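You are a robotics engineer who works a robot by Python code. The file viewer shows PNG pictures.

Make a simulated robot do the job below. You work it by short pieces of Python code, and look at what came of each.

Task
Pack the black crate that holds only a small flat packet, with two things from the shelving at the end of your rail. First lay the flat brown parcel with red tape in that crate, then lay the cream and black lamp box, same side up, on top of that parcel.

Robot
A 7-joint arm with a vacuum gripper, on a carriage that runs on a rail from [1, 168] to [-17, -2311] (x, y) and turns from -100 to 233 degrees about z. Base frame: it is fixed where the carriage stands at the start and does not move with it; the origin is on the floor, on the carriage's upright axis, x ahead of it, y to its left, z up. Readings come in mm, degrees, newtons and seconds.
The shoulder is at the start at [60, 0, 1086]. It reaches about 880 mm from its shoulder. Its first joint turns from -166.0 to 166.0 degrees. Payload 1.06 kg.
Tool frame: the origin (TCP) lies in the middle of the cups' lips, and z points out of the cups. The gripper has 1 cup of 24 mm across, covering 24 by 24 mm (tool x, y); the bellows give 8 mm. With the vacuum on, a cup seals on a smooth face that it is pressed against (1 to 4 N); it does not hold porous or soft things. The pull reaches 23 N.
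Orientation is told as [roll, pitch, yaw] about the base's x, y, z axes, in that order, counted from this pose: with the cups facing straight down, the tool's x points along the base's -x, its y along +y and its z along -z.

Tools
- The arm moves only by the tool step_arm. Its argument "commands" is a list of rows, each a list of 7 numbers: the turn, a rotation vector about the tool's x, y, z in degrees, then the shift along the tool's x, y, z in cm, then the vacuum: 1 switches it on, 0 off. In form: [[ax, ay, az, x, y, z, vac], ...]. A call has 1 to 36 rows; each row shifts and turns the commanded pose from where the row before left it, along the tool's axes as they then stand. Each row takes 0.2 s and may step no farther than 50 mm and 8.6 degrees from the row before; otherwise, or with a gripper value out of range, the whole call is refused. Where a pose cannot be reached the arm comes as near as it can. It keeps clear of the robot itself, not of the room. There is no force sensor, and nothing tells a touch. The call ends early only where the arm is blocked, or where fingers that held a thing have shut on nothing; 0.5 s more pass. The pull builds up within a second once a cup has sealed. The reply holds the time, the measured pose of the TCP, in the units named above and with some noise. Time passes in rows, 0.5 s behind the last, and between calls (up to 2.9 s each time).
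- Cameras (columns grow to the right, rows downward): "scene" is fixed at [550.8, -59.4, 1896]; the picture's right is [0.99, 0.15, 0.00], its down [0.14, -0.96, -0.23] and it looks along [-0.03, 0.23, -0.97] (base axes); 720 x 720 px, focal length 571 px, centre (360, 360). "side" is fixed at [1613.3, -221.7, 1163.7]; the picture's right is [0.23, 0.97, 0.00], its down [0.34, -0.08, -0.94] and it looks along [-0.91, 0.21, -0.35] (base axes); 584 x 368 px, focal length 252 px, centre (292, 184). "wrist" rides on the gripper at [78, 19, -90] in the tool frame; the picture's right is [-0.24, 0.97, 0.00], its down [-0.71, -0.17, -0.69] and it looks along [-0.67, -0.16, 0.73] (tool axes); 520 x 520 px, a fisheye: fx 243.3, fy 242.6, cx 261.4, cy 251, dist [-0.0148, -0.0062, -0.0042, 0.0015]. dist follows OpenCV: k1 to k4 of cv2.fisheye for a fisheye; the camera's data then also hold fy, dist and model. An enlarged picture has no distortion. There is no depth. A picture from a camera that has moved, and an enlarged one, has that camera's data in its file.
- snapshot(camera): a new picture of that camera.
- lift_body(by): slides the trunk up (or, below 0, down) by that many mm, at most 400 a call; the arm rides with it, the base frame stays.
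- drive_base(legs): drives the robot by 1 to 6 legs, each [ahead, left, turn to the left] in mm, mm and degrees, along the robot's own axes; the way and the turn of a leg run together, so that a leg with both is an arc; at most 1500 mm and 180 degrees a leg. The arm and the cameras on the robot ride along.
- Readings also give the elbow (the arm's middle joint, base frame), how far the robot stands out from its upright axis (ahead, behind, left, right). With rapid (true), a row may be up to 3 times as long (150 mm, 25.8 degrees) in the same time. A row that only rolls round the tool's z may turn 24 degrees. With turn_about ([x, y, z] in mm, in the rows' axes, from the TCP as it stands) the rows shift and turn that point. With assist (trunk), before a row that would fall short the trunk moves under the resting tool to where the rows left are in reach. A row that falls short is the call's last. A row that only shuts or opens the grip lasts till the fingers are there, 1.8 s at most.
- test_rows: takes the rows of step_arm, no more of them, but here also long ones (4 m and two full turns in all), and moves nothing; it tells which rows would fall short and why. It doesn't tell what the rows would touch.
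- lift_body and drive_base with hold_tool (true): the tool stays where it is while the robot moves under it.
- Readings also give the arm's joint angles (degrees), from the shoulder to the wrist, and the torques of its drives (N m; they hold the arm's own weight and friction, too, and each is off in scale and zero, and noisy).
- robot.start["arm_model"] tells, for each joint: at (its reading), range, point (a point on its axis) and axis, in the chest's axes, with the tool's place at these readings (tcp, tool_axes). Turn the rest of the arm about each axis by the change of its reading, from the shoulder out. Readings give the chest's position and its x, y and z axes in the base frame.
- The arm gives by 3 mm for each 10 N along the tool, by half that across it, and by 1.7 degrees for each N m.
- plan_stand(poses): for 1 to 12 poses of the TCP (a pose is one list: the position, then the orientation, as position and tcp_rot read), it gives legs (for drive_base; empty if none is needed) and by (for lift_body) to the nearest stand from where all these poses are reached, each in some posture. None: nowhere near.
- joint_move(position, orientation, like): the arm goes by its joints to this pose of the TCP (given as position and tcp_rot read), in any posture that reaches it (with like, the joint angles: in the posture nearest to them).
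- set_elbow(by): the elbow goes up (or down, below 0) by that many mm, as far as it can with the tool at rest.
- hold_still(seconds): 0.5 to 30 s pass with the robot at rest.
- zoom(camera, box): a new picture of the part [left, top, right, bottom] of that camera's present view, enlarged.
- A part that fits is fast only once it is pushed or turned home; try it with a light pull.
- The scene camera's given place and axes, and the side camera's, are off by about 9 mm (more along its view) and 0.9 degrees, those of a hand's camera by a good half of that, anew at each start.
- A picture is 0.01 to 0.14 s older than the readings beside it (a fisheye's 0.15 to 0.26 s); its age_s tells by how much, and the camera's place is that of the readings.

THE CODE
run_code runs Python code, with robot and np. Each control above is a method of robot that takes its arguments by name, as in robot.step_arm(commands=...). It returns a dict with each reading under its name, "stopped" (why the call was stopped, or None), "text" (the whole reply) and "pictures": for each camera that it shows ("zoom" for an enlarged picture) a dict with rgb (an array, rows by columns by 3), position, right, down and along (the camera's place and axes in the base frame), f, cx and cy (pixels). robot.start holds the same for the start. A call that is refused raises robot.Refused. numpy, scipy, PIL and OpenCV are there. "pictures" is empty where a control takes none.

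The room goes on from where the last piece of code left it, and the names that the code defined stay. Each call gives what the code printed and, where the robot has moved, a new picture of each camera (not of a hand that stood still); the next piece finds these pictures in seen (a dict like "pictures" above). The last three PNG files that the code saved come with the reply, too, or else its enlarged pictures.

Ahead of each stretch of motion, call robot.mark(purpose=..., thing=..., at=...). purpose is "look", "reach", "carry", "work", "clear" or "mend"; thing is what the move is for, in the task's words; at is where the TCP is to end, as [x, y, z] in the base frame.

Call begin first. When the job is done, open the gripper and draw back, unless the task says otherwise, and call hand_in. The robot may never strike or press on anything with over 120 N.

Request:
begin()

```text
The code runs in /workdir/runs/start0.
time: 0.0
position: [388.2, 240.1, 1242.9]
tcp_rot: [0.0, 0.0, -0.1]
joint angles: [-44.0, 3.7, -8.2, 88.3, 0.5, 88.1, 35.8]
joint torques: [0.44, -9.75, -0.58, -6.28, 0.02, 0.01, -0.01]
elbow: [105.7, 37.0, 1413.8]
trunk travel left (down, up): [-493.0, 97.0]
robot x, y, heading: [0.6, -0.3, -0.0]
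stands out: [441.0, 223.0, 379.0, 2522.0]
chest position: [0.6, -0.1, 1086.1]
chest axes: [[1.0, 0.0, 0.0], [0.0, 1.0, 0.0], [0.0, 0.0, 1.0]]
at 0 s; pictures: scene, wrist, side
```

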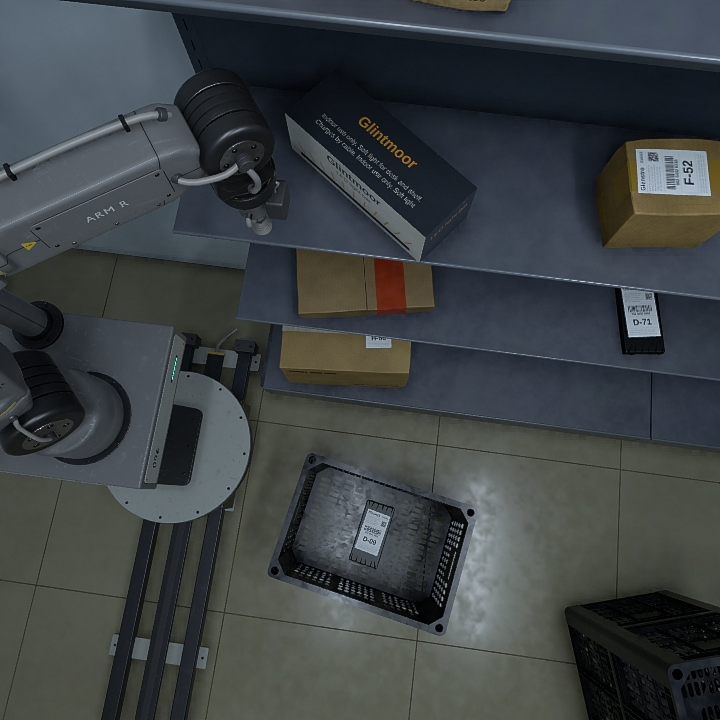

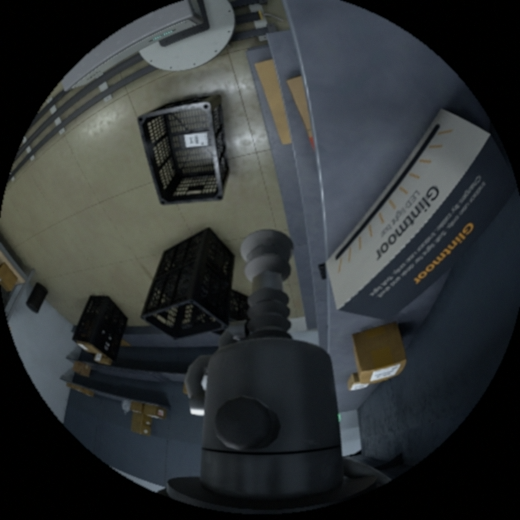

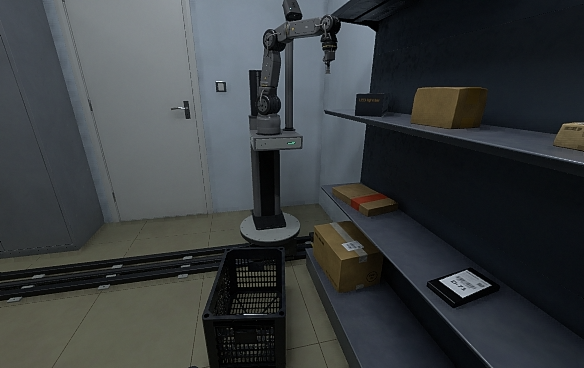

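```python
import json
for k,v in robot.start.items():
    if k=='pictures':
        for c,p in v.items():
            print(c,{a:(b if a!='rgb' else b.shape) for a,b in p.items()})
    else: print(k,v)
print([m for m in dir(robot) if not m.startswith('_')])
z1=robot.zoom(camera='scene',box=[260,40,500,280])
z2=robot.zoom(camera='scene',box=[260,210,460,410])
z3=robot.zoom(camera='scene',box=[250,420,490,660])
```

```text
stopped None
text time: 0.0
position: [388.2, 240.1, 1242.9]
tcp_rot: [0.0, 0.0, -0.1]
joint angles: [-44.0, 3.7, -8.2, 88.3, 0.5, 88.1, 35.8]
joint torques: [0.44, -9.75, -0.58, -6.28, 0.02, 0.01, -0.01]
elbow: [105.7, 37.0, 1413.8]
trunk travel left (down, up): [-493.0, 97.0]
robot x, y, heading: [0.6, -0.3, -0.0]
stands out: [441.0, 223.0, 379.0, 2522.0]
chest position: [0.6, -0.1, 1086.1]
chest axes: [[1.0, 0.0, 0.0], [0.0, 1.0, 0.0], [0.0, 0.0, 1.0]]
time 0.0
position [388.2, 240.1, 1242.9]
tcp_rot [0.0, 0.0, -0.1]
joint angles [-44.0, 3.7, -8.2, 88.3, 0.5, 88.1, 35.8]
joint torques [0.44, -9.75, -0.58, -6.28, 0.02, 0.01, -0.01]
elbow [105.7, 37.0, 1413.8]
trunk travel left (down, up) [-493.0, 97.0]
robot x, y, heading [0.6, -0.3, -0.0]
stands out [441.0, 223.0, 379.0, 2522.0]
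chest position [0.6, -0.1, 1086.1]
chest axes [[1.0, 0.0, 0.0], [0.0, 1.0, 0.0], [0.0, 0.0, 1.0]]
scene {'position': array([ 550.8,  -59.4, 1896. ]), 'right': array([0.9894, 0.1453, 0.    ]), 'down': array([ 0.1414, -0.9626, -0.2313]), 'along': array([-0.0336,  0.2288, -0.9729]), 'f': 570.6, 'cx': 360.0, 'cy': 360.0, 'age_s': 0.021, 'rgb': (720, 720, 3)}
wrist {'position': array([ 310.5,  259.1, 1330.6]), 'right': array([2.348e-01, 9.721e-01, 3.000e-04]), 'down': array([ 0.708 , -0.1713,  0.6851]), 'along': array([ 0.666 , -0.1607, -0.7284]), 'f': 243.3, 'cx': 261.4, 'cy': 251.0, 'fy': 242.6, 'dist': array([-0.0148, -0.0062, -0.0042,  0.0015]), 'model': 'fisheye', 'age_s': 0.181, 'rgb': (520, 520, 3)}
side {'position': array([1613.3, -221.7, 1163.7]), 'right': array([0.2271, 0.9739, 0.    ]), 'down': array([ 0.3392, -0.0791, -0.9374]), 'along': array([-0.9129,  0.2128, -0.3483]), 'f': 252.2, 'cx': 292.0, 'cy': 184.0, 'age_s': 0.034, 'rgb': (368, 584, 3)}
arm_model {'at': [-44.0, 3.67, -8.21, 88.27, 0.52, 88.09, 35.79], 'range': [[-164.0, 164.0], [-84.0, 118.0], [-147.0, 147.0], [2.0, 147.0], [-164.0, 164.0], [-115.0, 115.0], [-172.0, 172.0]], 'point': [[60.0, 0.0, -163.7], [60.0, 0.0, 0.0], [64.6, 4.4, 99.2], [105.2, 36.3, 328.3], [196.2, 102.4, 361.6], [387.9, 240.5, 353.7], [387.9, 240.5, 283.7]], 'axis': [[0.0, 0.0, -1.0], [-0.6947, 0.7193, 0.0], [0.0461, 0.0445, 0.9979], [-0.5851, 0.8109, -0.0092], [0.8107, 0.5845, -0.0333], [-0.5849, 0.8111, 0.0], [0.0, 0.0, -1.0]], 'slides': [False, False, False, False, False, False, False], 'tcp': [387.9, 240.5, 155.7], 'tool_axes': [[-1.0, -0.0001, 0.0], [-0.0001, 1.0, 0.0], [0.0, 0.0, -1.0]]}
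['Refused', 'start']
at 0 s; pictures: 002_zoom.png, 003_zoom.png, 004_zoom.png
```

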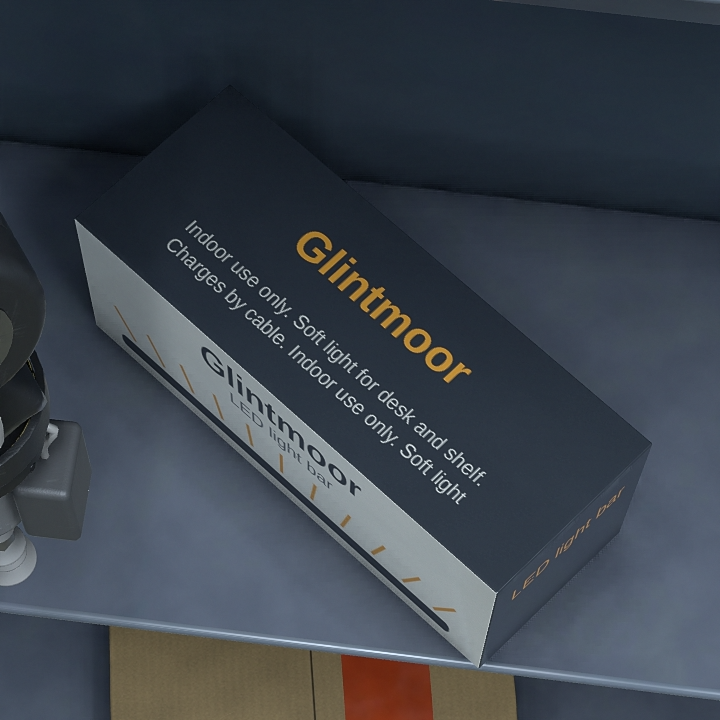

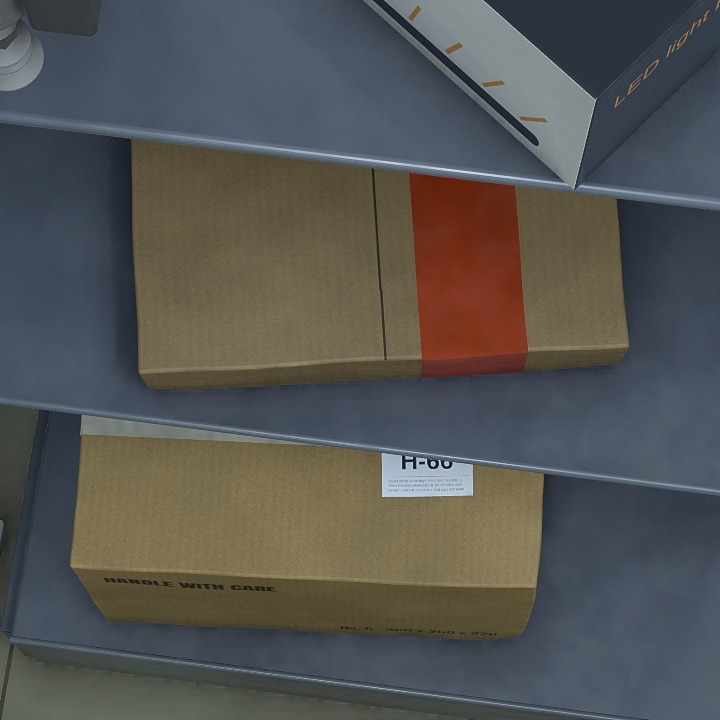

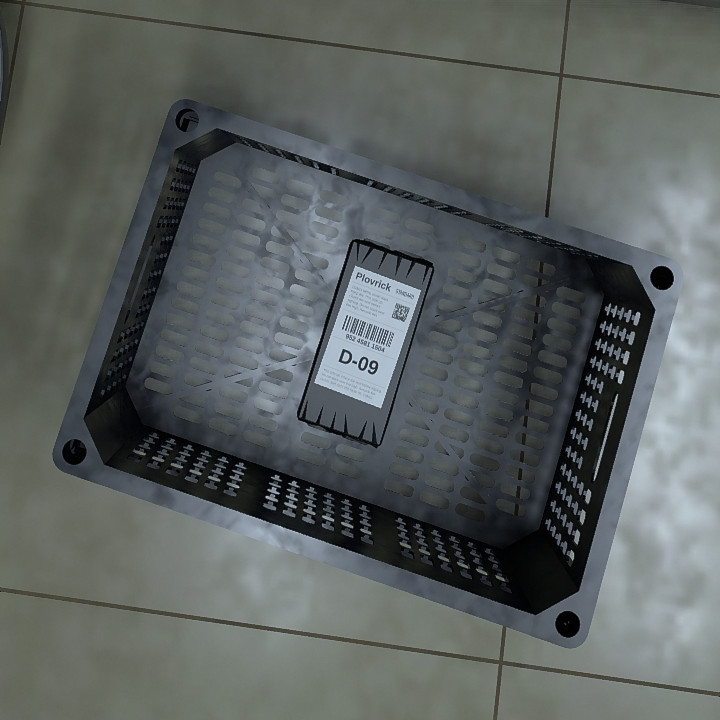

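```python
s1=robot.zoom(camera='side',box=[310,60,410,160])
s2=robot.zoom(camera='side',box=[310,160,410,260])
s3=robot.zoom(camera='side',box=[180,228,320,368])
for z in (z1,z2,z3,s1,s2,s3):
    p=z['pictures']['zoom']; print({a:(b if a!='rgb' else b.shape) for a,b in p.items()})
```

```text
{'position': array([ 550.8,  -59.4, 1896. ]), 'right': array([0.9894, 0.1453, 0.    ]), 'down': array([ 0.1414, -0.9626, -0.2313]), 'along': array([-0.0336,  0.2288, -0.9729]), 'f': 1711.9, 'cx': 300.0, 'cy': 960.0, 'age_s': 0.021, 'rgb': (720, 720, 3)}
{'position': array([ 550.8,  -59.4, 1896. ]), 'right': array([0.9894, 0.1453, 0.    ]), 'down': array([ 0.1414, -0.9626, -0.2313]), 'along': array([-0.0336,  0.2288, -0.9729]), 'f': 2054.2, 'cx': 360.0, 'cy': 540.0, 'age_s': 0.021, 'rgb': (720, 720, 3)}
{'position': array([ 550.8,  -59.4, 1896. ]), 'right': array([0.9894, 0.1453, 0.    ]), 'down': array([ 0.1414, -0.9626, -0.2313]), 'along': array([-0.0336,  0.2288, -0.9729]), 'f': 1711.9, 'cx': 330.0, 'cy': -180.0, 'age_s': 0.021, 'rgb': (720, 720, 3)}
{'position': array([1613.3, -221.7, 1163.7]), 'right': array([0.2271, 0.9739, 0.    ]), 'down': array([ 0.3392, -0.0791, -0.9374]), 'along': array([-0.9129,  0.2128, -0.3483]), 'f': 928.0, 'cx': 41.8, 'cy': 456.3, 'age_s': 0.034, 'rgb': (368, 584, 3)}
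{'position': array([1613.3, -221.7, 1163.7]), 'right': array([0.2271, 0.9739, 0.    ]), 'down': array([ 0.3392, -0.0791, -0.9374]), 'along': array([-0.9129,  0.2128, -0.3483]), 'f': 928.0, 'cx': 41.8, 'cy': 88.3, 'age_s': 0.034, 'rgb': (368, 584, 3)}
{'position': array([1613.3, -221.7, 1163.7]), 'right': array([0.2271, 0.9739, 0.    ]), 'down': array([ 0.3392, -0.0791, -0.9374]), 'along': array([-0.9129,  0.2128, -0.3483]), 'f': 662.9, 'cx': 402.4, 'cy': -115.7, 'age_s': 0.034, 'rgb': (368, 584, 3)}
at 0 s; pictures: 005_zoom.png, 006_zoom.png, 007_zoom.png
```

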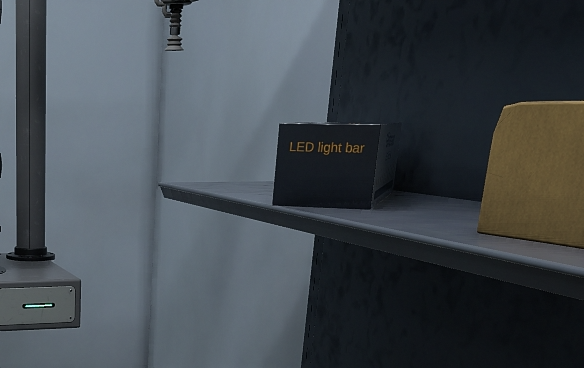

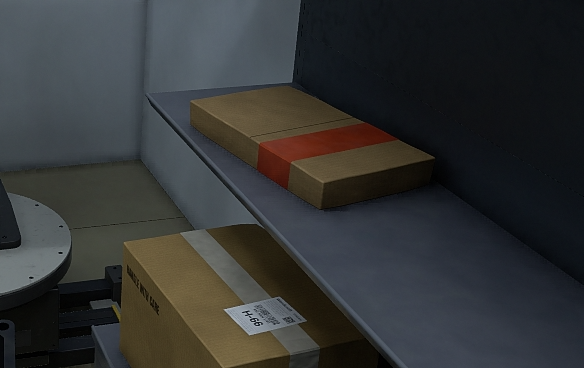

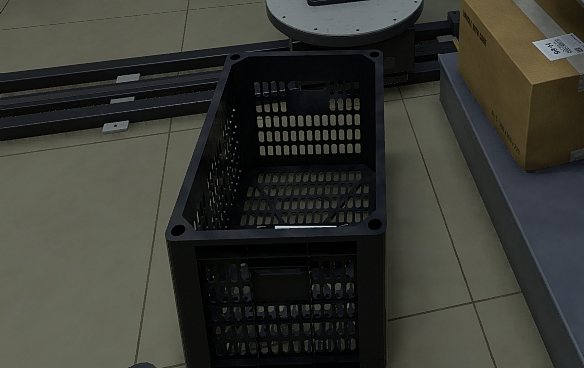

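```python
import cv2
from PIL import Image
from scipy.spatial.transform import Rotation as Rot
np.set_printoptions(precision=1,suppress=True,linewidth=160)
def Z(z): return z['pictures']['zoom']
def ray(p,u,v):
    if p.get('model')=='fisheye':
        K=np.array([[p['f'],0,p['cx']],[0,p['fy'],p['cy']],[0,0,1]])
        xd=(u-p['cx'])/p['f']; yd=(v-p['cy'])/p['fy']; td=np.hypot(xd,yd); t=td; k=p['dist']
        for _ in range(30):
            t=td/(1+k[0]*t**2+k[1]*t**4+k[2]*t**6+k[3]*t**8)
        c=np.array([np.sin(t)*xd/td,np.sin(t)*yd/td,np.cos(t)])
    else: c=np.array([(u-p['cx'])/p['f'],(v-p['cy'])/p['f'],1])
    d=c[0]*p['right']+c[1]*p['down']+c[2]*p['along']
    return np.array(p['position'],float),d/np.linalg.norm(d)
def proj(p,X):
    d=np.array(X,float)-p['position']; c=np.array([d@p['right'],d@p['down'],d@p['along']])
    if p.get('model')=='fisheye':
        r=np.hypot(c[0],c[1]); t=np.arctan2(r,c[2]); k=p['dist']; td=t*(1+k[0]*t**2+k[1]*t**4+k[2]*t**6+k[3]*t**8)
        return np.array([p['cx']+p['f']*td*c[0]/r,p['cy']+p['fy']*td*c[1]/r])
    return np.array([p['cx']+p['f']*c[0]/c[2],p['cy']+p['f']*c[1]/c[2]])
def tri(*obs):
    A=np.zeros((3,3));b=np.zeros(3);R=[]
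    for p,u,v in obs:
        o,d=ray(p,u,v);M=np.eye(3)-np.outer(d,d);A+=M;b+=M@o;R.append((o,M))
    X=np.linalg.solve(A,b)
    return X,[round(float(np.linalg.norm(M@(X-o))),1) for o,M in R]
def onz(p,u,v,z):
    o,d=ray(p,u,v);return o+d*(z-o[2])/d[2]
print('crate holes')
for a,b in [((187,120),(235,57)),((661,277),(374,54)),((567,624),(374,224)),((74,451),(177,230))]:
    print(tri((Z(z3),*a),(Z(s3),*b)))
print('lamp')
for a,b in [((497,593),(279,124)),((652,443),(381,124)),((480,667),(273,205))]:
    print(tri((Z(z1),*a),(Z(s1),*b)))
print('parcel')
for a,b in [((139,372),(190,101)),((628,346),(323,183)),((624,363),(321,209)),((147,389),(191,125)),((421,358),(259,144)),((527,351),(290,162))]:
    print(tri((Z(z2),*a),(Z(s2),*b)))
S0=robot.start['pictures']
print('tcp',proj(S0['scene'],robot.start['position']),proj(Z(z1),robot.start['position']),proj(Z(s1),robot.start['position']), proj(S0['wrist'],robot.start['position']))
print('shelf corner',tri((S0['scene'],173,232),(Z(s1),159,185)),tri((S0['scene'],237,318),(Z(s2),146,94)))
t1=robot.zoom(camera='scene',box=[160,140,300,280])
t2=robot.zoom(camera='side',box=[270,0,400,90])
t3=robot.zoom(camera='wrist',box=[130,20,350,240])
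```

```text
crate holes
(array([ 430.5, -140.6,  387.6]), [153.2, 153.2])
(array([796.6, -66.8, 588.3]), [7.4, 7.4])
(array([ 830.3, -218.5,  359.9]), [133.8, 133.8])
(array([ 297.8, -415.8, -194.9]), [64.0, 64.0])
lamp
(array([ 588.6,  298.5, 1152.8]), [5.7, 5.7])
(array([ 652.5,  386.7, 1153.6]), [5.3, 5.3])
(array([ 589.6,  299.2, 1063.8]), [5.9, 5.9])
parcel
(array([349.6, 317.7, 641.2]), [6.9, 6.9])
(array([655.9, 379.1, 639.9]), [8.8, 8.8])
(array([657.8, 379.7, 603.5]), [9.1, 9.1])
(array([350.6, 320.3, 600.4]), [5.9, 5.9])
(array([526.1, 351.9, 640.8]), [8.3, 8.3])
(array([592.3, 365.6, 641.9]), [8.8, 8.8])
tcp [265.6 231.1] [ 16.8 573.3] [175.7  45.5] [260.9 247.3]
shelf corner (array([ 195.4,  299. , 1057.4]), [3.1, 3.1]) (array([200.4, 298.3, 599.2]), [6.4, 6.4])
at 0 s; pictures: 008_zoom.png, 009_zoom.png, 010_zoom.png
```

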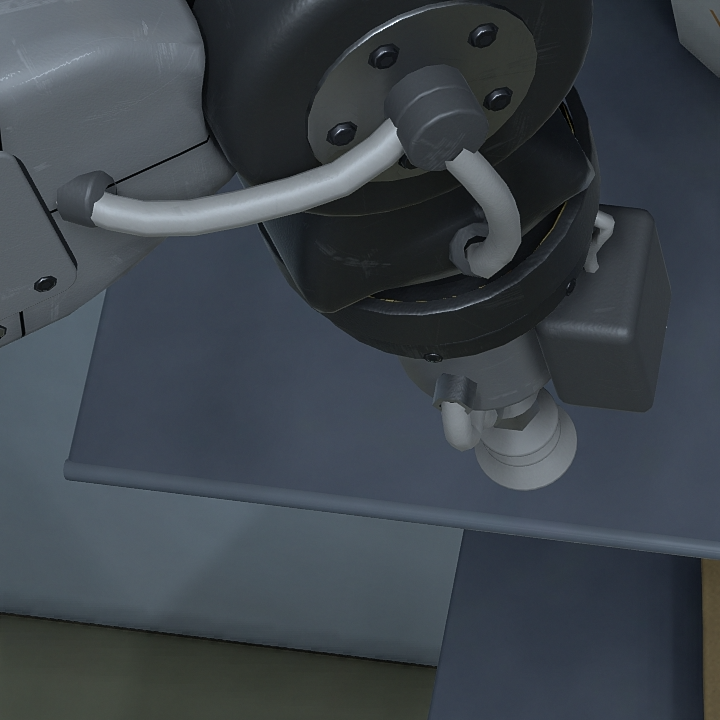

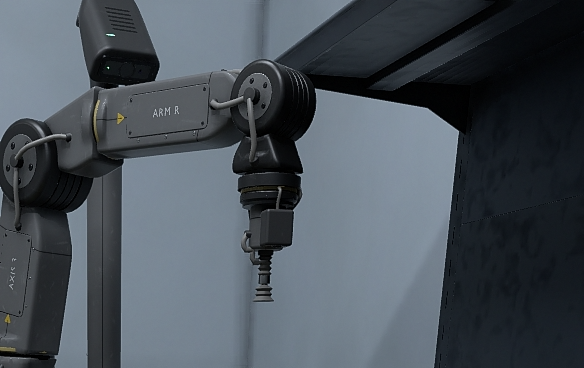

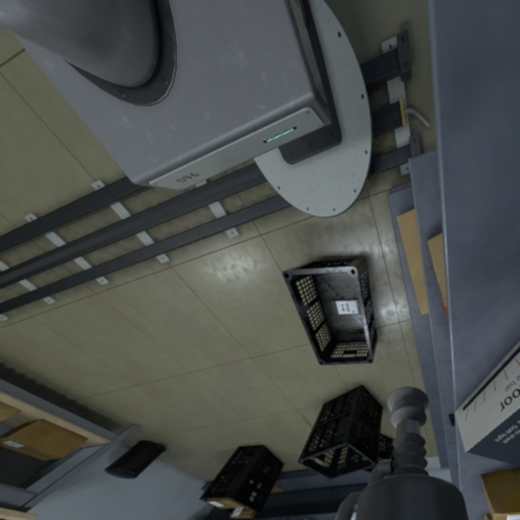

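```python
for a,b in [((74,451),(235,57)),((187,120),(374,54)),((661,277),(374,224)),((567,624),(177,230))]:
    print(tri((Z(z3),*a),(Z(s3),*b)))
w1=robot.zoom(camera='wrist',box=[120,85,250,215])
w2=robot.zoom(camera='wrist',box=[300,100,520,320])
w3=robot.zoom(camera='wrist',box=[60,215,260,375])
```

```text
(array([ 357.3, -289.1,  318.3]), [9.3, 9.3])
(array([406.5,   5.9, 313.6]), [9.7, 9.7])
(array([847.5, -73.7, 314.3]), [14.3, 14.3])
(array([ 798.3, -368.6,  322.3]), [13.3, 13.3])
at 0 s; pictures: 011_zoom.png, 012_zoom.png, 013_zoom.png
```

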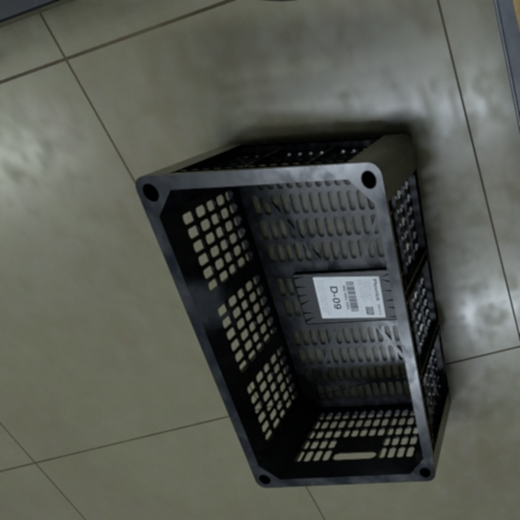

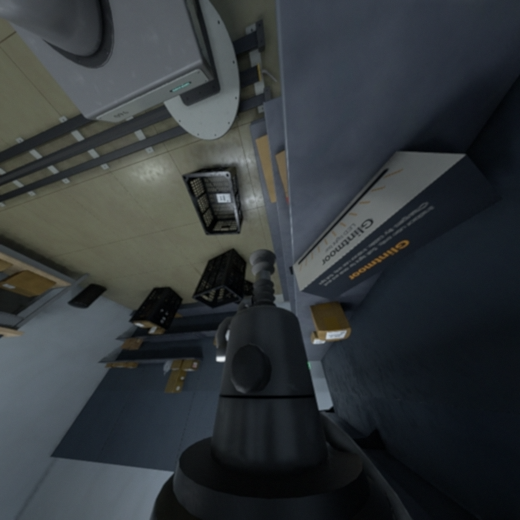

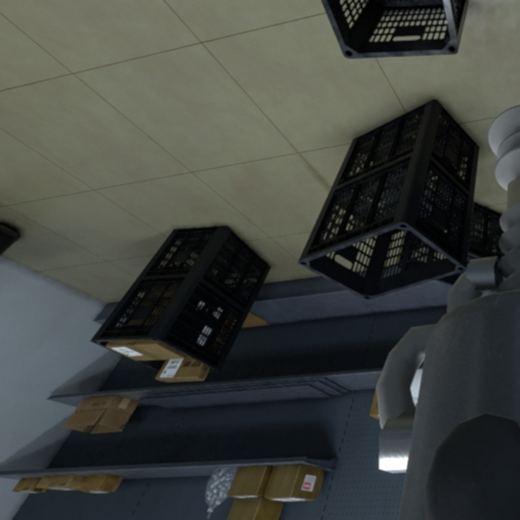

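```python
def show(p,name,box=None,s=1,pts=(),gamma=1.0):
    im=p['rgb']
    if gamma!=1: im=(255*(im/255.)**gamma).astype(np.uint8)
    if box is None: box=[0,0,im.shape[1],im.shape[0]]
    c=cv2.resize(np.ascontiguousarray(im[box[1]:box[3],box[0]:box[2]]),None,fx=s,fy=s,interpolation=cv2.INTER_CUBIC)
    for q in pts:
        cv2.drawMarker(c,(int(round((q[0]-box[0])*s)),int(round((q[1]-box[1])*s))),(0,255,0),cv2.MARKER_CROSS,9,1)
    Image.fromarray(c).save(name)
show(S0['wrist'],'a.png',[300,90,520,330],4,gamma=.7)
s4=robot.zoom(camera='side',box=[318,174,408,230])
show(Z(s4),'b.png',None,2,gamma=.7)
s5=robot.zoom(camera='side',box=[318,80,408,136])
show(Z(s5),'c.png',None,2,gamma=.6)
```

```text
at 0 s; pictures: a.png, b.png, c.png
```

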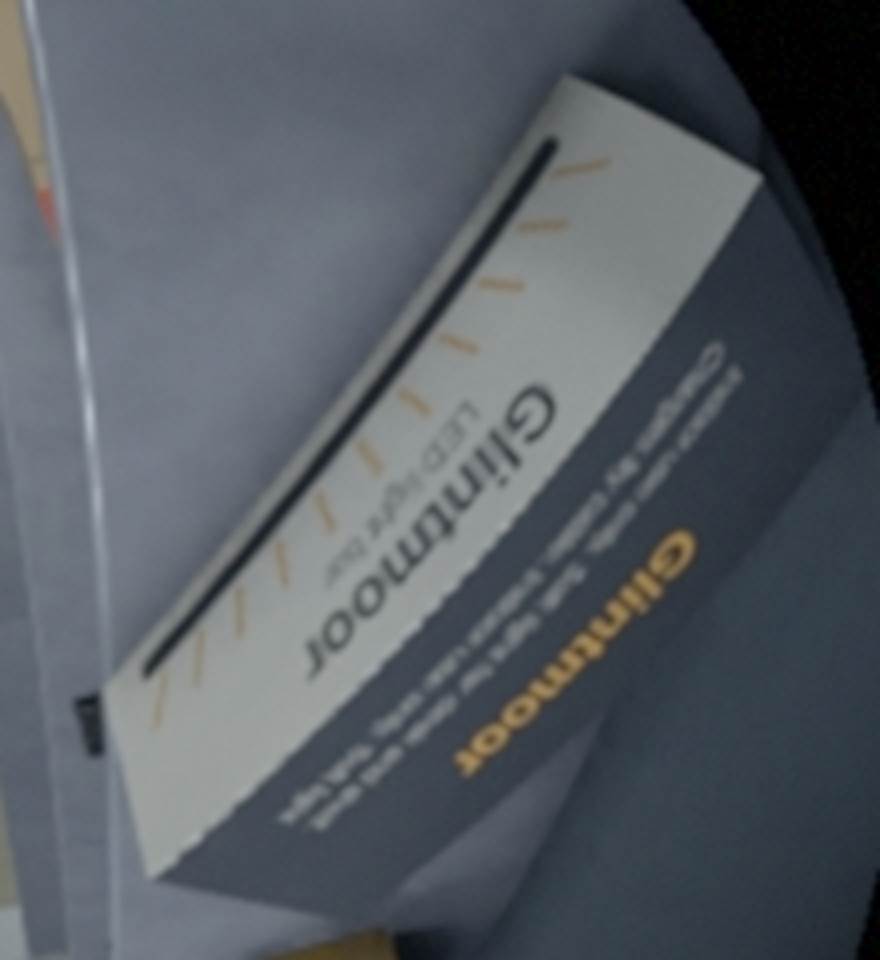

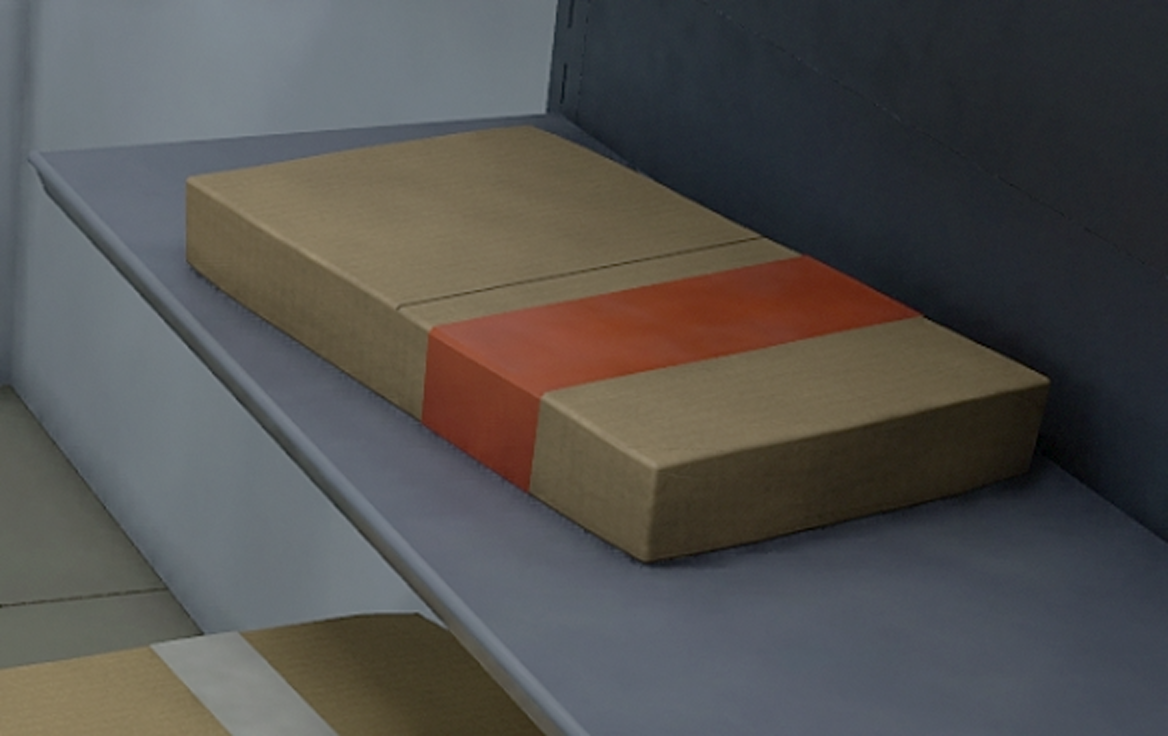

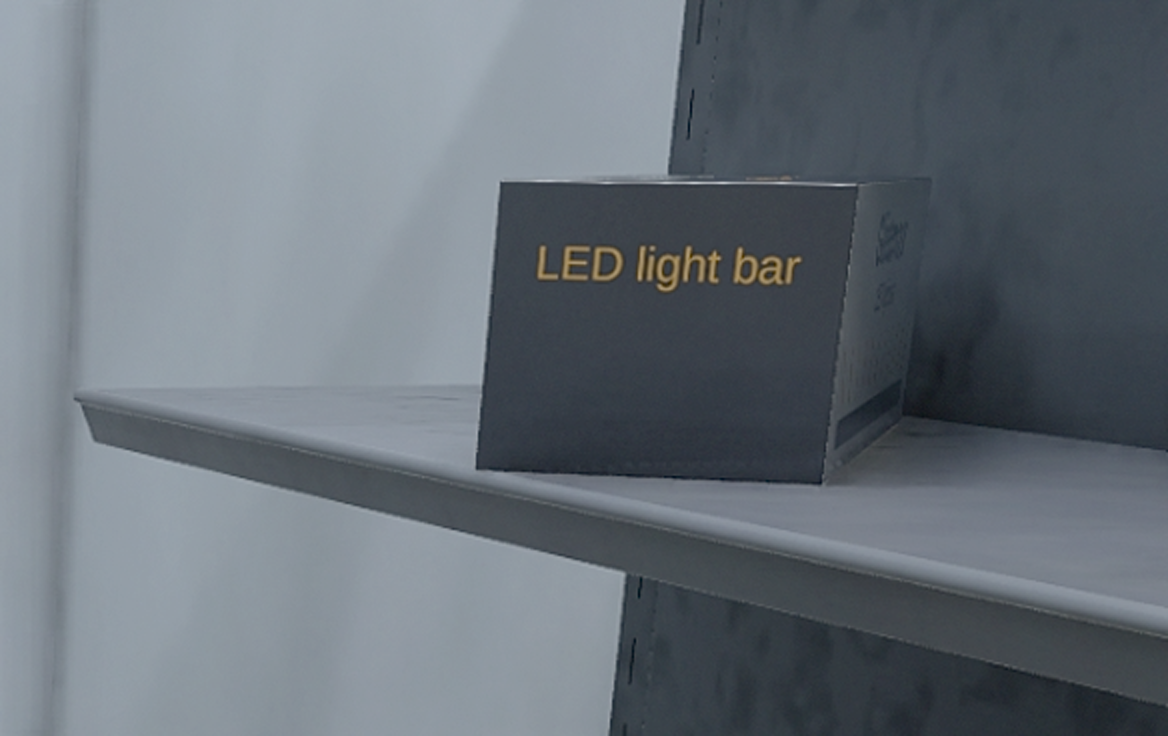

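```python
from scipy.optimize import least_squares
def corr(p,name,par):
    i={'scene':0,'side':6,'wrist':12}[name]; q=dict(p)
    t=par[i:i+3]; r=np.radians(par[i+3:i+6])
    if name=='wrist':
        Rt=p['Rt']; t=Rt@t; r=Rt@r
    R=Rot.from_rotvec(r).as_matrix()
    q['position']=p['position']+t
    for k in('right','down','along'): q[k]=R@p[k]
    return q
R0=np.diag([-1.,1,-1])
def Rtool(rpy): return Rot.from_euler('xyz',rpy,degrees=True).as_matrix()@R0
def W(p,rpy): q=dict(p); q['Rt']=Rtool(rpy); return q
W0=W(S0['wrist'],[0,0,0]); W1=W(Z(w1),[0,0,0])
OBS=[]
def ob(n,cam,p,u,v,s=1.0): OBS.append((n,cam,p,u,v,s))
for n,a,b,c in [('h0',(74,451),(235,57),(150,192)),('h1',(187,120),(374,54),(369,179)),('h2',(661,277),(374,224),(424,472)),('h3',(567,624),(177,230),(265,479))]:
    ob(n,'scene',Z(z3),*a,1.2);ob(n,'side',Z(s3),*b,1);ob(n,'wrist',W1,*c,1.5)
# lamp: tFR top front right ...
ob('tFR','scene',Z(z1),497,593,1.5);ob('tFR','side',Z(s5),501/2,181/2);ob('tFR','wrist',W0,300+148/4,90+879/4)
ob('bFR','scene',Z(z1),480,667,1.5);ob('bFR','side',Z(s5),476/2,469/2);ob('bFR','wrist',W0,300+105/4,90+695/4,1.5)
ob('tBR','scene',Z(z1),652,443,1.5);ob('tBR','side',Z(s5),858/2,184/2)
ob('tFL','scene',Z(z1),75,219,1.5);ob('tFL','wrist',W0,300+763/4,90+177/4)
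ob('bFL','scene',Z(z1),97,324,1.5);ob('bFL','wrist',W0,300+567/4,90+73/4)
ob('tBL','scene',Z(z1),231,85,2);ob('tBL','side',Z(s5),931/2,178/2,1.5)
ob('pFL','scene',Z(z2),139,372,2);ob('pFL','side',Z(s4),188/2,179/2,1.5)
ob('pFR','scene',Z(z2),628,346,2);ob('pFR','side',Z(s4),656/2,469/2,1.5)
ob('r0','scene',Z(z2),421,359,2);ob('r0','side',Z(s4),431/2,328/2)
ob('r1','scene',Z(z2),527,352,2);ob('r1','side',Z(s4),541/2,396/2)
ob('seam','scene',Z(z2),385,359,2);ob('seam','side',Z(s4),397/2,307/2)
ob('sh2','scene',Z(t1),65,470,5);ob('sh2','side',Z(s5),79/2,397/2,2)
ob('tcp0','scene',Z(t1),526,441,2);ob('tcp0','side',Z(t2),263,301,1)
ob('f0','scene',S0['scene'],224,612);ob('f0','wrist',W1,66,59,1.5)
ob('f1','scene',Z(z3),562,75);ob('f2','scene',Z(z3),500,662)
KNOWN={'tcp0':np.array([388.0,240.3,1242.3])}
def BA(verbose=True):
    names=sorted({o[0] for o in OBS}); X0=[]
    for n in names:
        oo=[(o[2],o[3],o[4]) for o in OBS if o[0]==n]
        X0.append(KNOWN[n] if n in KNOWN else onz(*oo[0],0) if n[0]=='f' else tri(*oo)[0])
    def res(x,parts=False):
        par=x[:18];P=dict(zip(names,x[18:].reshape(-1,3)));r=[]
        for n,cam,p,u,v,s in OBS: r+=list((proj(corr(p,cam,par),P[n])-[u,v])/s)
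        if parts: return np.array(r).reshape(-1,2)
        r+=list(par/np.array([6,6,8,.6,.6,.6,8,6,6,.6,.6,.6,3,3,3,.35,.35,.35]))
        for n in names:
            if n in KNOWN: r+=list((P[n]-KNOWN[n])/.7)
            if n[0]=='f': r.append(P[n][2]/.5)
        for g in (['h0','h1','h2','h3'],['tFR','tBR','tFL','tBL'],['bFR','bFL']):
            z=np.array([P[n][2] for n in g]); r+=list((z-z.mean())/.5)
        r+=list((P['tFR']-P['bFR'])[:2]/.7)+list((P['tFL']-P['bFL'])[:2]/.7)
        return np.array(r)
    s=least_squares(res,np.r_[np.zeros(18),np.ravel(X0)],loss='soft_l1')
    P=dict(zip(names,s.x[18:].reshape(-1,3)))
    C=np.sqrt(np.diag(np.linalg.inv(s.jac.T@s.jac)))[18:].reshape(-1,3)
    if verbose:
        print(np.round(s.x[:18],2).tolist())
        for n,c in zip(names,C): print(n,P[n],c)
        rr=res(s.x,True); print([(o[0],o[1],r.round(1).tolist()) for o,r in zip(OBS,rr) if abs(r).max()>1.5])
    return s.x[:18],P
PAR,P=BA()
```

```text
[2.03, -6.15, 3.04, -0.37, 0.22, -1.13, 2.37, 2.07, 0.19, 0.23, 0.12, 0.02, -1.66, -2.52, 6.58, 0.13, -0.19, 0.03]
bFL [ 369.7  465.3 1066.6] [1.6 2.  1.9]
bFR [ 597.7  291.7 1066.6] [1.7 1.4 1.7]
f0 [ 172.6 -480.1    0. ] [5.7 5.6 0.5]
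f1 [778.3 115.7   0. ] [4.8 4.7 0.5]
f2 [ 772.3 -485.    -0. ] [5.5 5.4 0.5]
h0 [ 348.4 -293.3  316. ] [4.2 4.2 5.3]
h1 [405.2   2.2 316. ] [3.6 3.4 5.3]
h2 [845.5 -82.1 316. ] [4.2 3.9 5.3]
h3 [ 789.5 -378.1  316. ] [4.6 4.7 5.3]
pFL [357.1 312.7 648. ] [2.7 2.5 3.7]
pFR [664.7 369.1 647.1] [2.9 2.7 3.6]
r0 [534.6 343.7 649.1] [2.7 2.5 3.5]
r1 [601.1 356.8 648.4] [2.7 2.6 3.5]
seam [511.6 340.3 648.9] [2.6 2.5 3.5]
sh2 [ 202.7  297.3 1062.5] [2.5 2.1 2.4]
tBL [ 435.9  551.  1155.4] [1.9 2.3 1.6]
tBR [ 663.   377.8 1155.3] [2.  1.7 1.6]
tFL [ 369.7  465.3 1155.4] [1.5 2.  1.6]
tFR [ 597.4  291.6 1155.3] [1.6 1.4 1.5]
tcp0 [ 387.9  240.4 1242.4] [0.7 0.7 0.7]
[]
at 0 s; pictures: none, as the robot has not moved
```

```python
def C(z,cam): return corr(Z(z) if 'pictures' in z else z,cam,PAR)
cs4=C(s4,'side')
for n,uv in dict(FL=(188,179),FR=(656,469),BR=(1049,379),BL=(535,126),seamB=(765,237),r0B=(805,256),r1B=(922,316)).items(): print(n,onz(cs4,uv[0]/2,uv[1]/2,648))
print('parcel bottom',tri((C(z2,'scene'),624,363),(cs4,650/2,562/2)),tri((C(z2,'scene'),421,378),(cs4,422/2,422/2)),tri((C(z2,'scene'),525,372),(cs4,529/2,491/2)))
sc=C(S0['scene'],'scene'); sd=C(S0['side'],'side')
print('shelf1 corner',tri((sc,237,318),(cs4,15,78)))
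print('shelf1 edge',onz(sc,237,319,603),onz(sc,719,380,603),'back',onz(cs4,560/2,114/2,607))
print('shelf2 edge',onz(sc,173,233,1063),onz(sc,719,301,1063),'back',onz(C(z1,'scene'),0,142,1066),onz(C(z1,'scene'),715,220,1066))
def ony(p,u,v,y):
    o,d=ray(p,u,v);return o+d*(y-o[1])/d[1]
def onx(p,u,v,x):
    o,d=ray(p,u,v);return o+d*(x-o[0])/d[0]
print('shelf2 lip',onx(C(s5,'side'),97/2,442/2,202))
print('shelf3 edge',ony(sc,719,62,292),ony(sc,170,8,295), 'under',onx(C(t2,'side'),275,62,202),onx(C(t2,'side'),315,90,202),onx(C(t2,'side'),428,108,202),onx(C(t2,'side'),462,132,202))
c3=C(z3,'scene')
cc=np.mean([P['h%d'%i] for i in range(4)],0); ang=np.radians(-10.85); ex=np.array([np.cos(ang),np.sin(ang),0]); ey=np.array([-np.sin(ang),np.cos(ang),0])
def loc(X): return np.array([(X-cc)@ex,(X-cc)@ey,X[2]])
print('crate centre',cc)
for uv in [(218,128),(175,150),(84,416),(104,464),(535,614),(578,593),(655,310),(632,265)]: print('inner rim',loc(onz(c3,*uv,316)))
for uv in [(240,141),(200,162),(126,392),(143,424),(505,549),(540,531),(604,290),(588,258)]: print('floor',loc(onz(c3,*uv,8)))
cw1=corr(W1,'wrist',PAR)
for a,b in [((355,266),(385,317)),((419,286),(380,277)),((381,408),(313,277)),((315,384),(322,318))]:
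    pass
for a,b in [((355,266),(380,277)),((419,286),(385,317)),((381,408),(322,318)),((315,384),(313,277))]:
    print('label',tri((c3,*a),(cw1,*b)))
for uv in [(352,238),(435,263),(381,448),(297,419)]: print('packet',loc(onz(c3,*uv,20)))
s6=robot.zoom(camera='side',box=[215,280,305,337]); show(Z(s6),'a.png',None,2,gamma=.6)
z4=robot.zoom(camera='scene',box=[312,474,432,594]); show(Z(z4),'b.png',None,1,gamma=.7)
w4=robot.zoom(camera='wrist',box=[170,115,222,167]); show(Z(w4),'c.png',None,2,gamma=.7)
```

```text
FL [357.1 312.8 648. ]
FR [666.4 368.2 648. ]
BR [628.6 553.7 648. ]
BL [327.9 494.6 648. ]
seamB [474.5 525.2 648. ]
r0B [497.2 530.2 648. ]
r1B [564.  541.4 648. ]
parcel bottom (array([666.5, 369.8, 610.6]), [0.3, 0.3]) (array([535.4, 343.3, 608.9]), [0.0, 0.0]) (array([602.6, 355.4, 609.8]), [0.2, 0.2])
shelf1 corner (array([207. , 294.6, 605.4]), [1.1, 1.1])
shelf1 edge [207. 294. 603.] [1336.5  287.6  603. ] back [212.1 571.9 607. ]
shelf2 edge [ 203.9  294.3 1063. ] [1060.2  287.  1063. ] back [ 298.1  572.5 1066. ] [ 700.1  571.7 1066. ]
shelf2 lip [ 202.   306.9 1043.3]
shelf3 edge [ 786.7  292.  1518.4] [ 349.7  295.  1512.5] under [ 202.   310.5 1526.6] [ 202.   365.8 1499.6] [ 202.   524.  1487.9] [ 202.   576.2 1463.2]
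crate centre [ 597.2 -187.8  316. ]
inner rim [-194.8  152.3  316. ]
inner rim [-225.6  121.5  316. ]
inner rim [-225.9 -120.2  316. ]
inner rim [-195.7 -152.3  316. ]
inner rim [ 196.5 -151.7  316. ]
inner rim [ 226.9 -124.1  316. ]
inner rim [226.6 121.9 316. ]
inner rim [196.6 152.9 316. ]
floor [-192.5  154.4    8. ]
floor [-226.5  119.7    8. ]
floor [-223.  -129.1    8. ]
floor [-195.4 -153.6    8. ]
floor [ 200.6 -152.9    8. ]
floor [ 230. -125.    8.]
floor [226.5 126.8   8. ]
floor [201.1 153.3   8. ]
label (array([ 578.2, -113.2,   30.9]), [1.6, 1.6])
label (array([ 644.9, -125.8,   49. ]), [0.7, 0.7])
label (array([ 620.7, -252.1,   35. ]), [0.4, 0.4])
label (array([ 550.3, -237.7,   26.8]), [0.0, 0.0])
packet [-45.4  94.8  20. ]
packet [46.4 97.6 20. ]
packet [ 48.4 -97.4  20. ]
packet [-43.5 -97.4  20. ]
at 0 s; pictures: a.png, b.png, c.png
```

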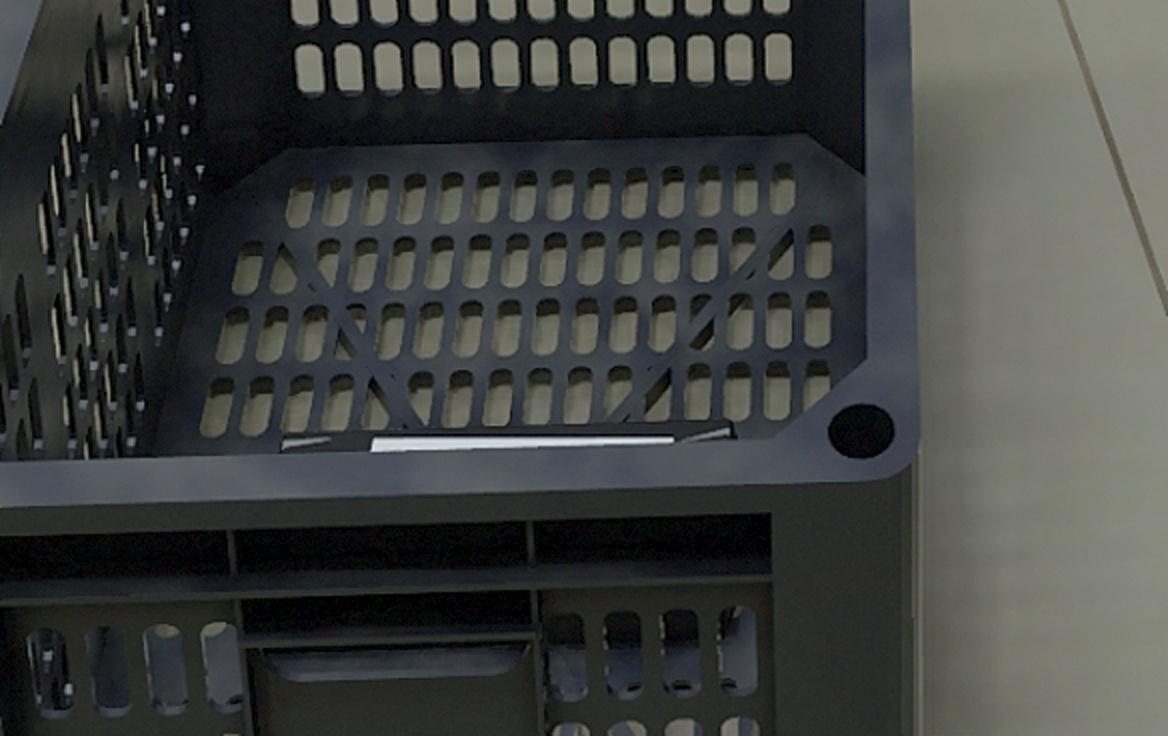

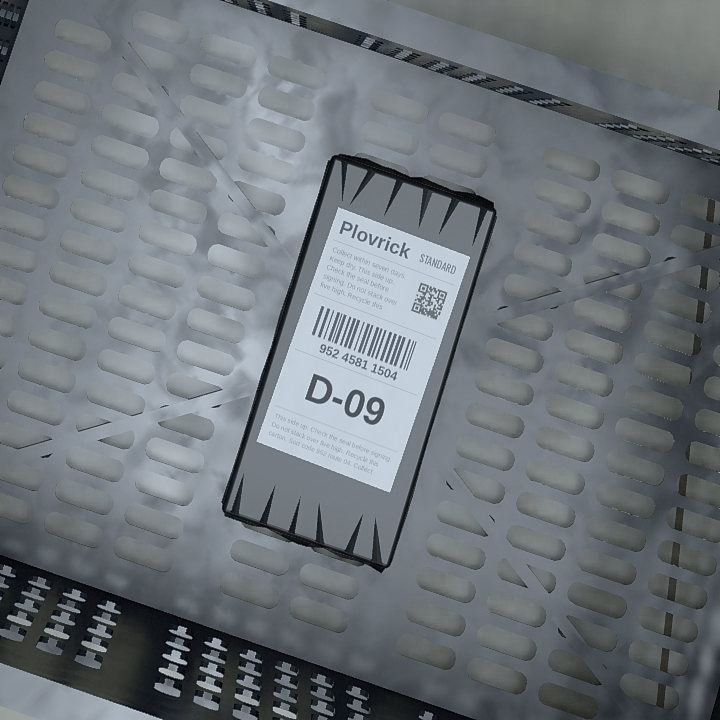

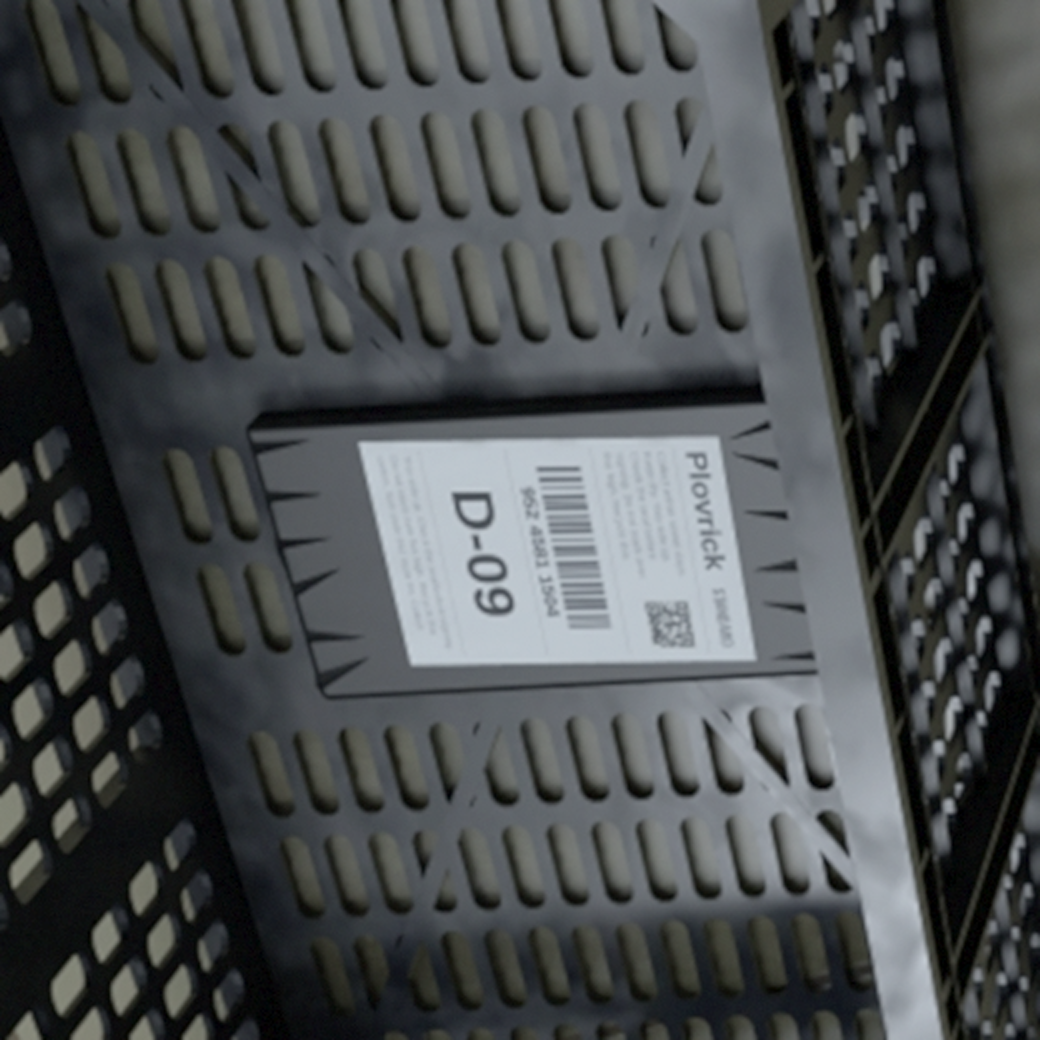

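```python
W4=W(Z(w4),[0,0,0])
for n,a,b,c in [('L0',(338,207),(719,437),(673,437)),('L1',(470,254),(756,660),None),('L2',(390,492),(411,665),None),('L3',(257,442),(358,442),(373,438))]:
    ob(n,'scene',Z(z4),*a,1.5); ob(n,'wrist',W4,b[0]/2,b[1]/2,1.5)
    if c: ob(n,'side',Z(s6),c[0]/2,c[1]/2,1)
ob('cf0','scene',Z(z3),200,162,3);ob('cf0','side',Z(s6),808/2,134/2,1.5)
PAR,P=BA()
cs6=C(s6,'side'); cc=np.mean([P['h%d'%i] for i in range(4)],0)
for z in (5,10,15,20): print(z,loc(onz(cs6,404,67,z)),loc(onz(cs6,143,74,z)))
AM=robot.start['arm_model']
def fk(q):
    T=np.eye(4); pts=[]; axs=[]
    for i in range(7):
        a=np.array(AM['axis'][i]);a=a/np.linalg.norm(a);p=np.array(AM['point'][i])
        pts.append(T[:3,:3]@p+T[:3,3]); axs.append(T[:3,:3]@a)
        R=Rot.from_rotvec(a*np.radians(q[i]-AM['at'][i])).as_matrix()
        M=np.eye(4);M[:3,:3]=R;M[:3,3]=p-R@p;T=T@M
    return T[:3,:3]@AM['tcp']+T[:3,3],T[:3,:3]@np.array(AM['tool_axes']).T,np.array(pts),np.array(axs)
print(fk([0]*7))
r1=robot.zoom(camera='side',box=[220,0,360,160]); show(Z(r1),'a.png',None,2,gamma=.7)
r2=robot.zoom(camera='side',box=[220,110,360,270]); show(Z(r2),'b.png',None,2,gamma=.7)
r3=robot.zoom(camera='scene',box=[0,240,300,540]); show(Z(r3),'c.png',None,1,gamma=.7)
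```

```text
[2.24, -6.79, 3.31, -0.34, 0.23, -1.15, 2.6, 2.1, 0.55, 0.22, 0.11, 0.02, -1.61, -2.49, 6.42, 0.13, -0.18, 0.03]
L0 [ 576.7 -113.1   34. ] [4.4 4.3 7. ]
L1 [ 647.9 -128.2   37.4] [4.6 4.5 8.6]
L2 [ 620.6 -251.5   34.6] [4.7 4.8 8.2]
L3 [ 549.1 -235.6   34. ] [4.6 4.6 7.1]
bFL [ 369.7  465.5 1066.6] [1.5 1.9 1.9]
bFR [ 597.8  291.7 1066.6] [1.6 1.4 1.7]
cf0 [397.4 -25.   12.1] [5.8 4.5 8.1]
f0 [ 172.2 -479.8    0. ] [5.6 5.5 0.5]
f1 [778. 116.  -0.] [4.7 4.6 0.5]
f2 [ 771.8 -484.7    0. ] [5.4 5.3 0.5]
h0 [ 348.1 -293.2  315.6] [4.2 4.2 5.3]
h1 [404.9   2.4 315.6] [3.6 3.4 5.3]
h2 [845.4 -82.  315.5] [4.2 3.9 5.3]
h3 [ 789.2 -378.1  315.6] [4.6 4.7 5.3]
pFL [356.9 312.9 647.7] [2.6 2.5 3.7]
pFR [664.7 369.3 646.9] [2.8 2.7 3.6]
r0 [534.5 343.9 648.9] [2.6 2.5 3.5]
r1 [601.1 357.  648.3] [2.7 2.5 3.5]
seam [511.5 340.5 648.6] [2.6 2.4 3.5]
sh2 [ 202.5  297.4 1062.4] [2.5 2.1 2.4]
tBL [ 436.   551.2 1155.4] [1.9 2.3 1.6]
tBR [ 663.2  377.8 1155.3] [2.  1.7 1.6]
tFL [ 369.7  465.5 1155.4] [1.5 1.9 1.6]
tFR [ 597.6  291.7 1155.3] [1.6 1.4 1.5]
tcp0 [ 387.9  240.4 1242.4] [0.7 0.7 0.7]
[]
5 [-234.1  122.3    5. ] [-234.  -126.4    5. ]
10 [-228.8  122.4   10. ] [-228.7 -125.1   10. ]
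15 [-223.4  122.6   15. ] [-223.3 -123.9   15. ]
20 [-218.1  122.8   20. ] [-218.  -122.7   20. ]
(array([ 60.,  -0., 877.]), array([[ 1., -0.,  0.],
       [ 0.,  1.,  0.],
       [-0., -0.,  1.]]), array([[  60. ,    0. , -163.7],
       [  60. ,    0. ,    0. ],
       [  60. ,   -0. ,   99.4],
       [  97. ,   -0. ,  331.3],
       [  60. ,    0. ,  442.6],
       [  60. ,   -0.1,  679. ],
       [  60. ,   -0. ,  749. ]]), array([[ 0.,  0., -1.],
       [-0.,  1.,  0.],
       [ 0., -0.,  1.],
       [-0.,  1., -0.],
       [ 0., -0.,  1.],
       [-0.,  1., -0.],
       [ 0.,  0.,  1.]]))
at 0 s; pictures: a.png, b.png, c.png
```

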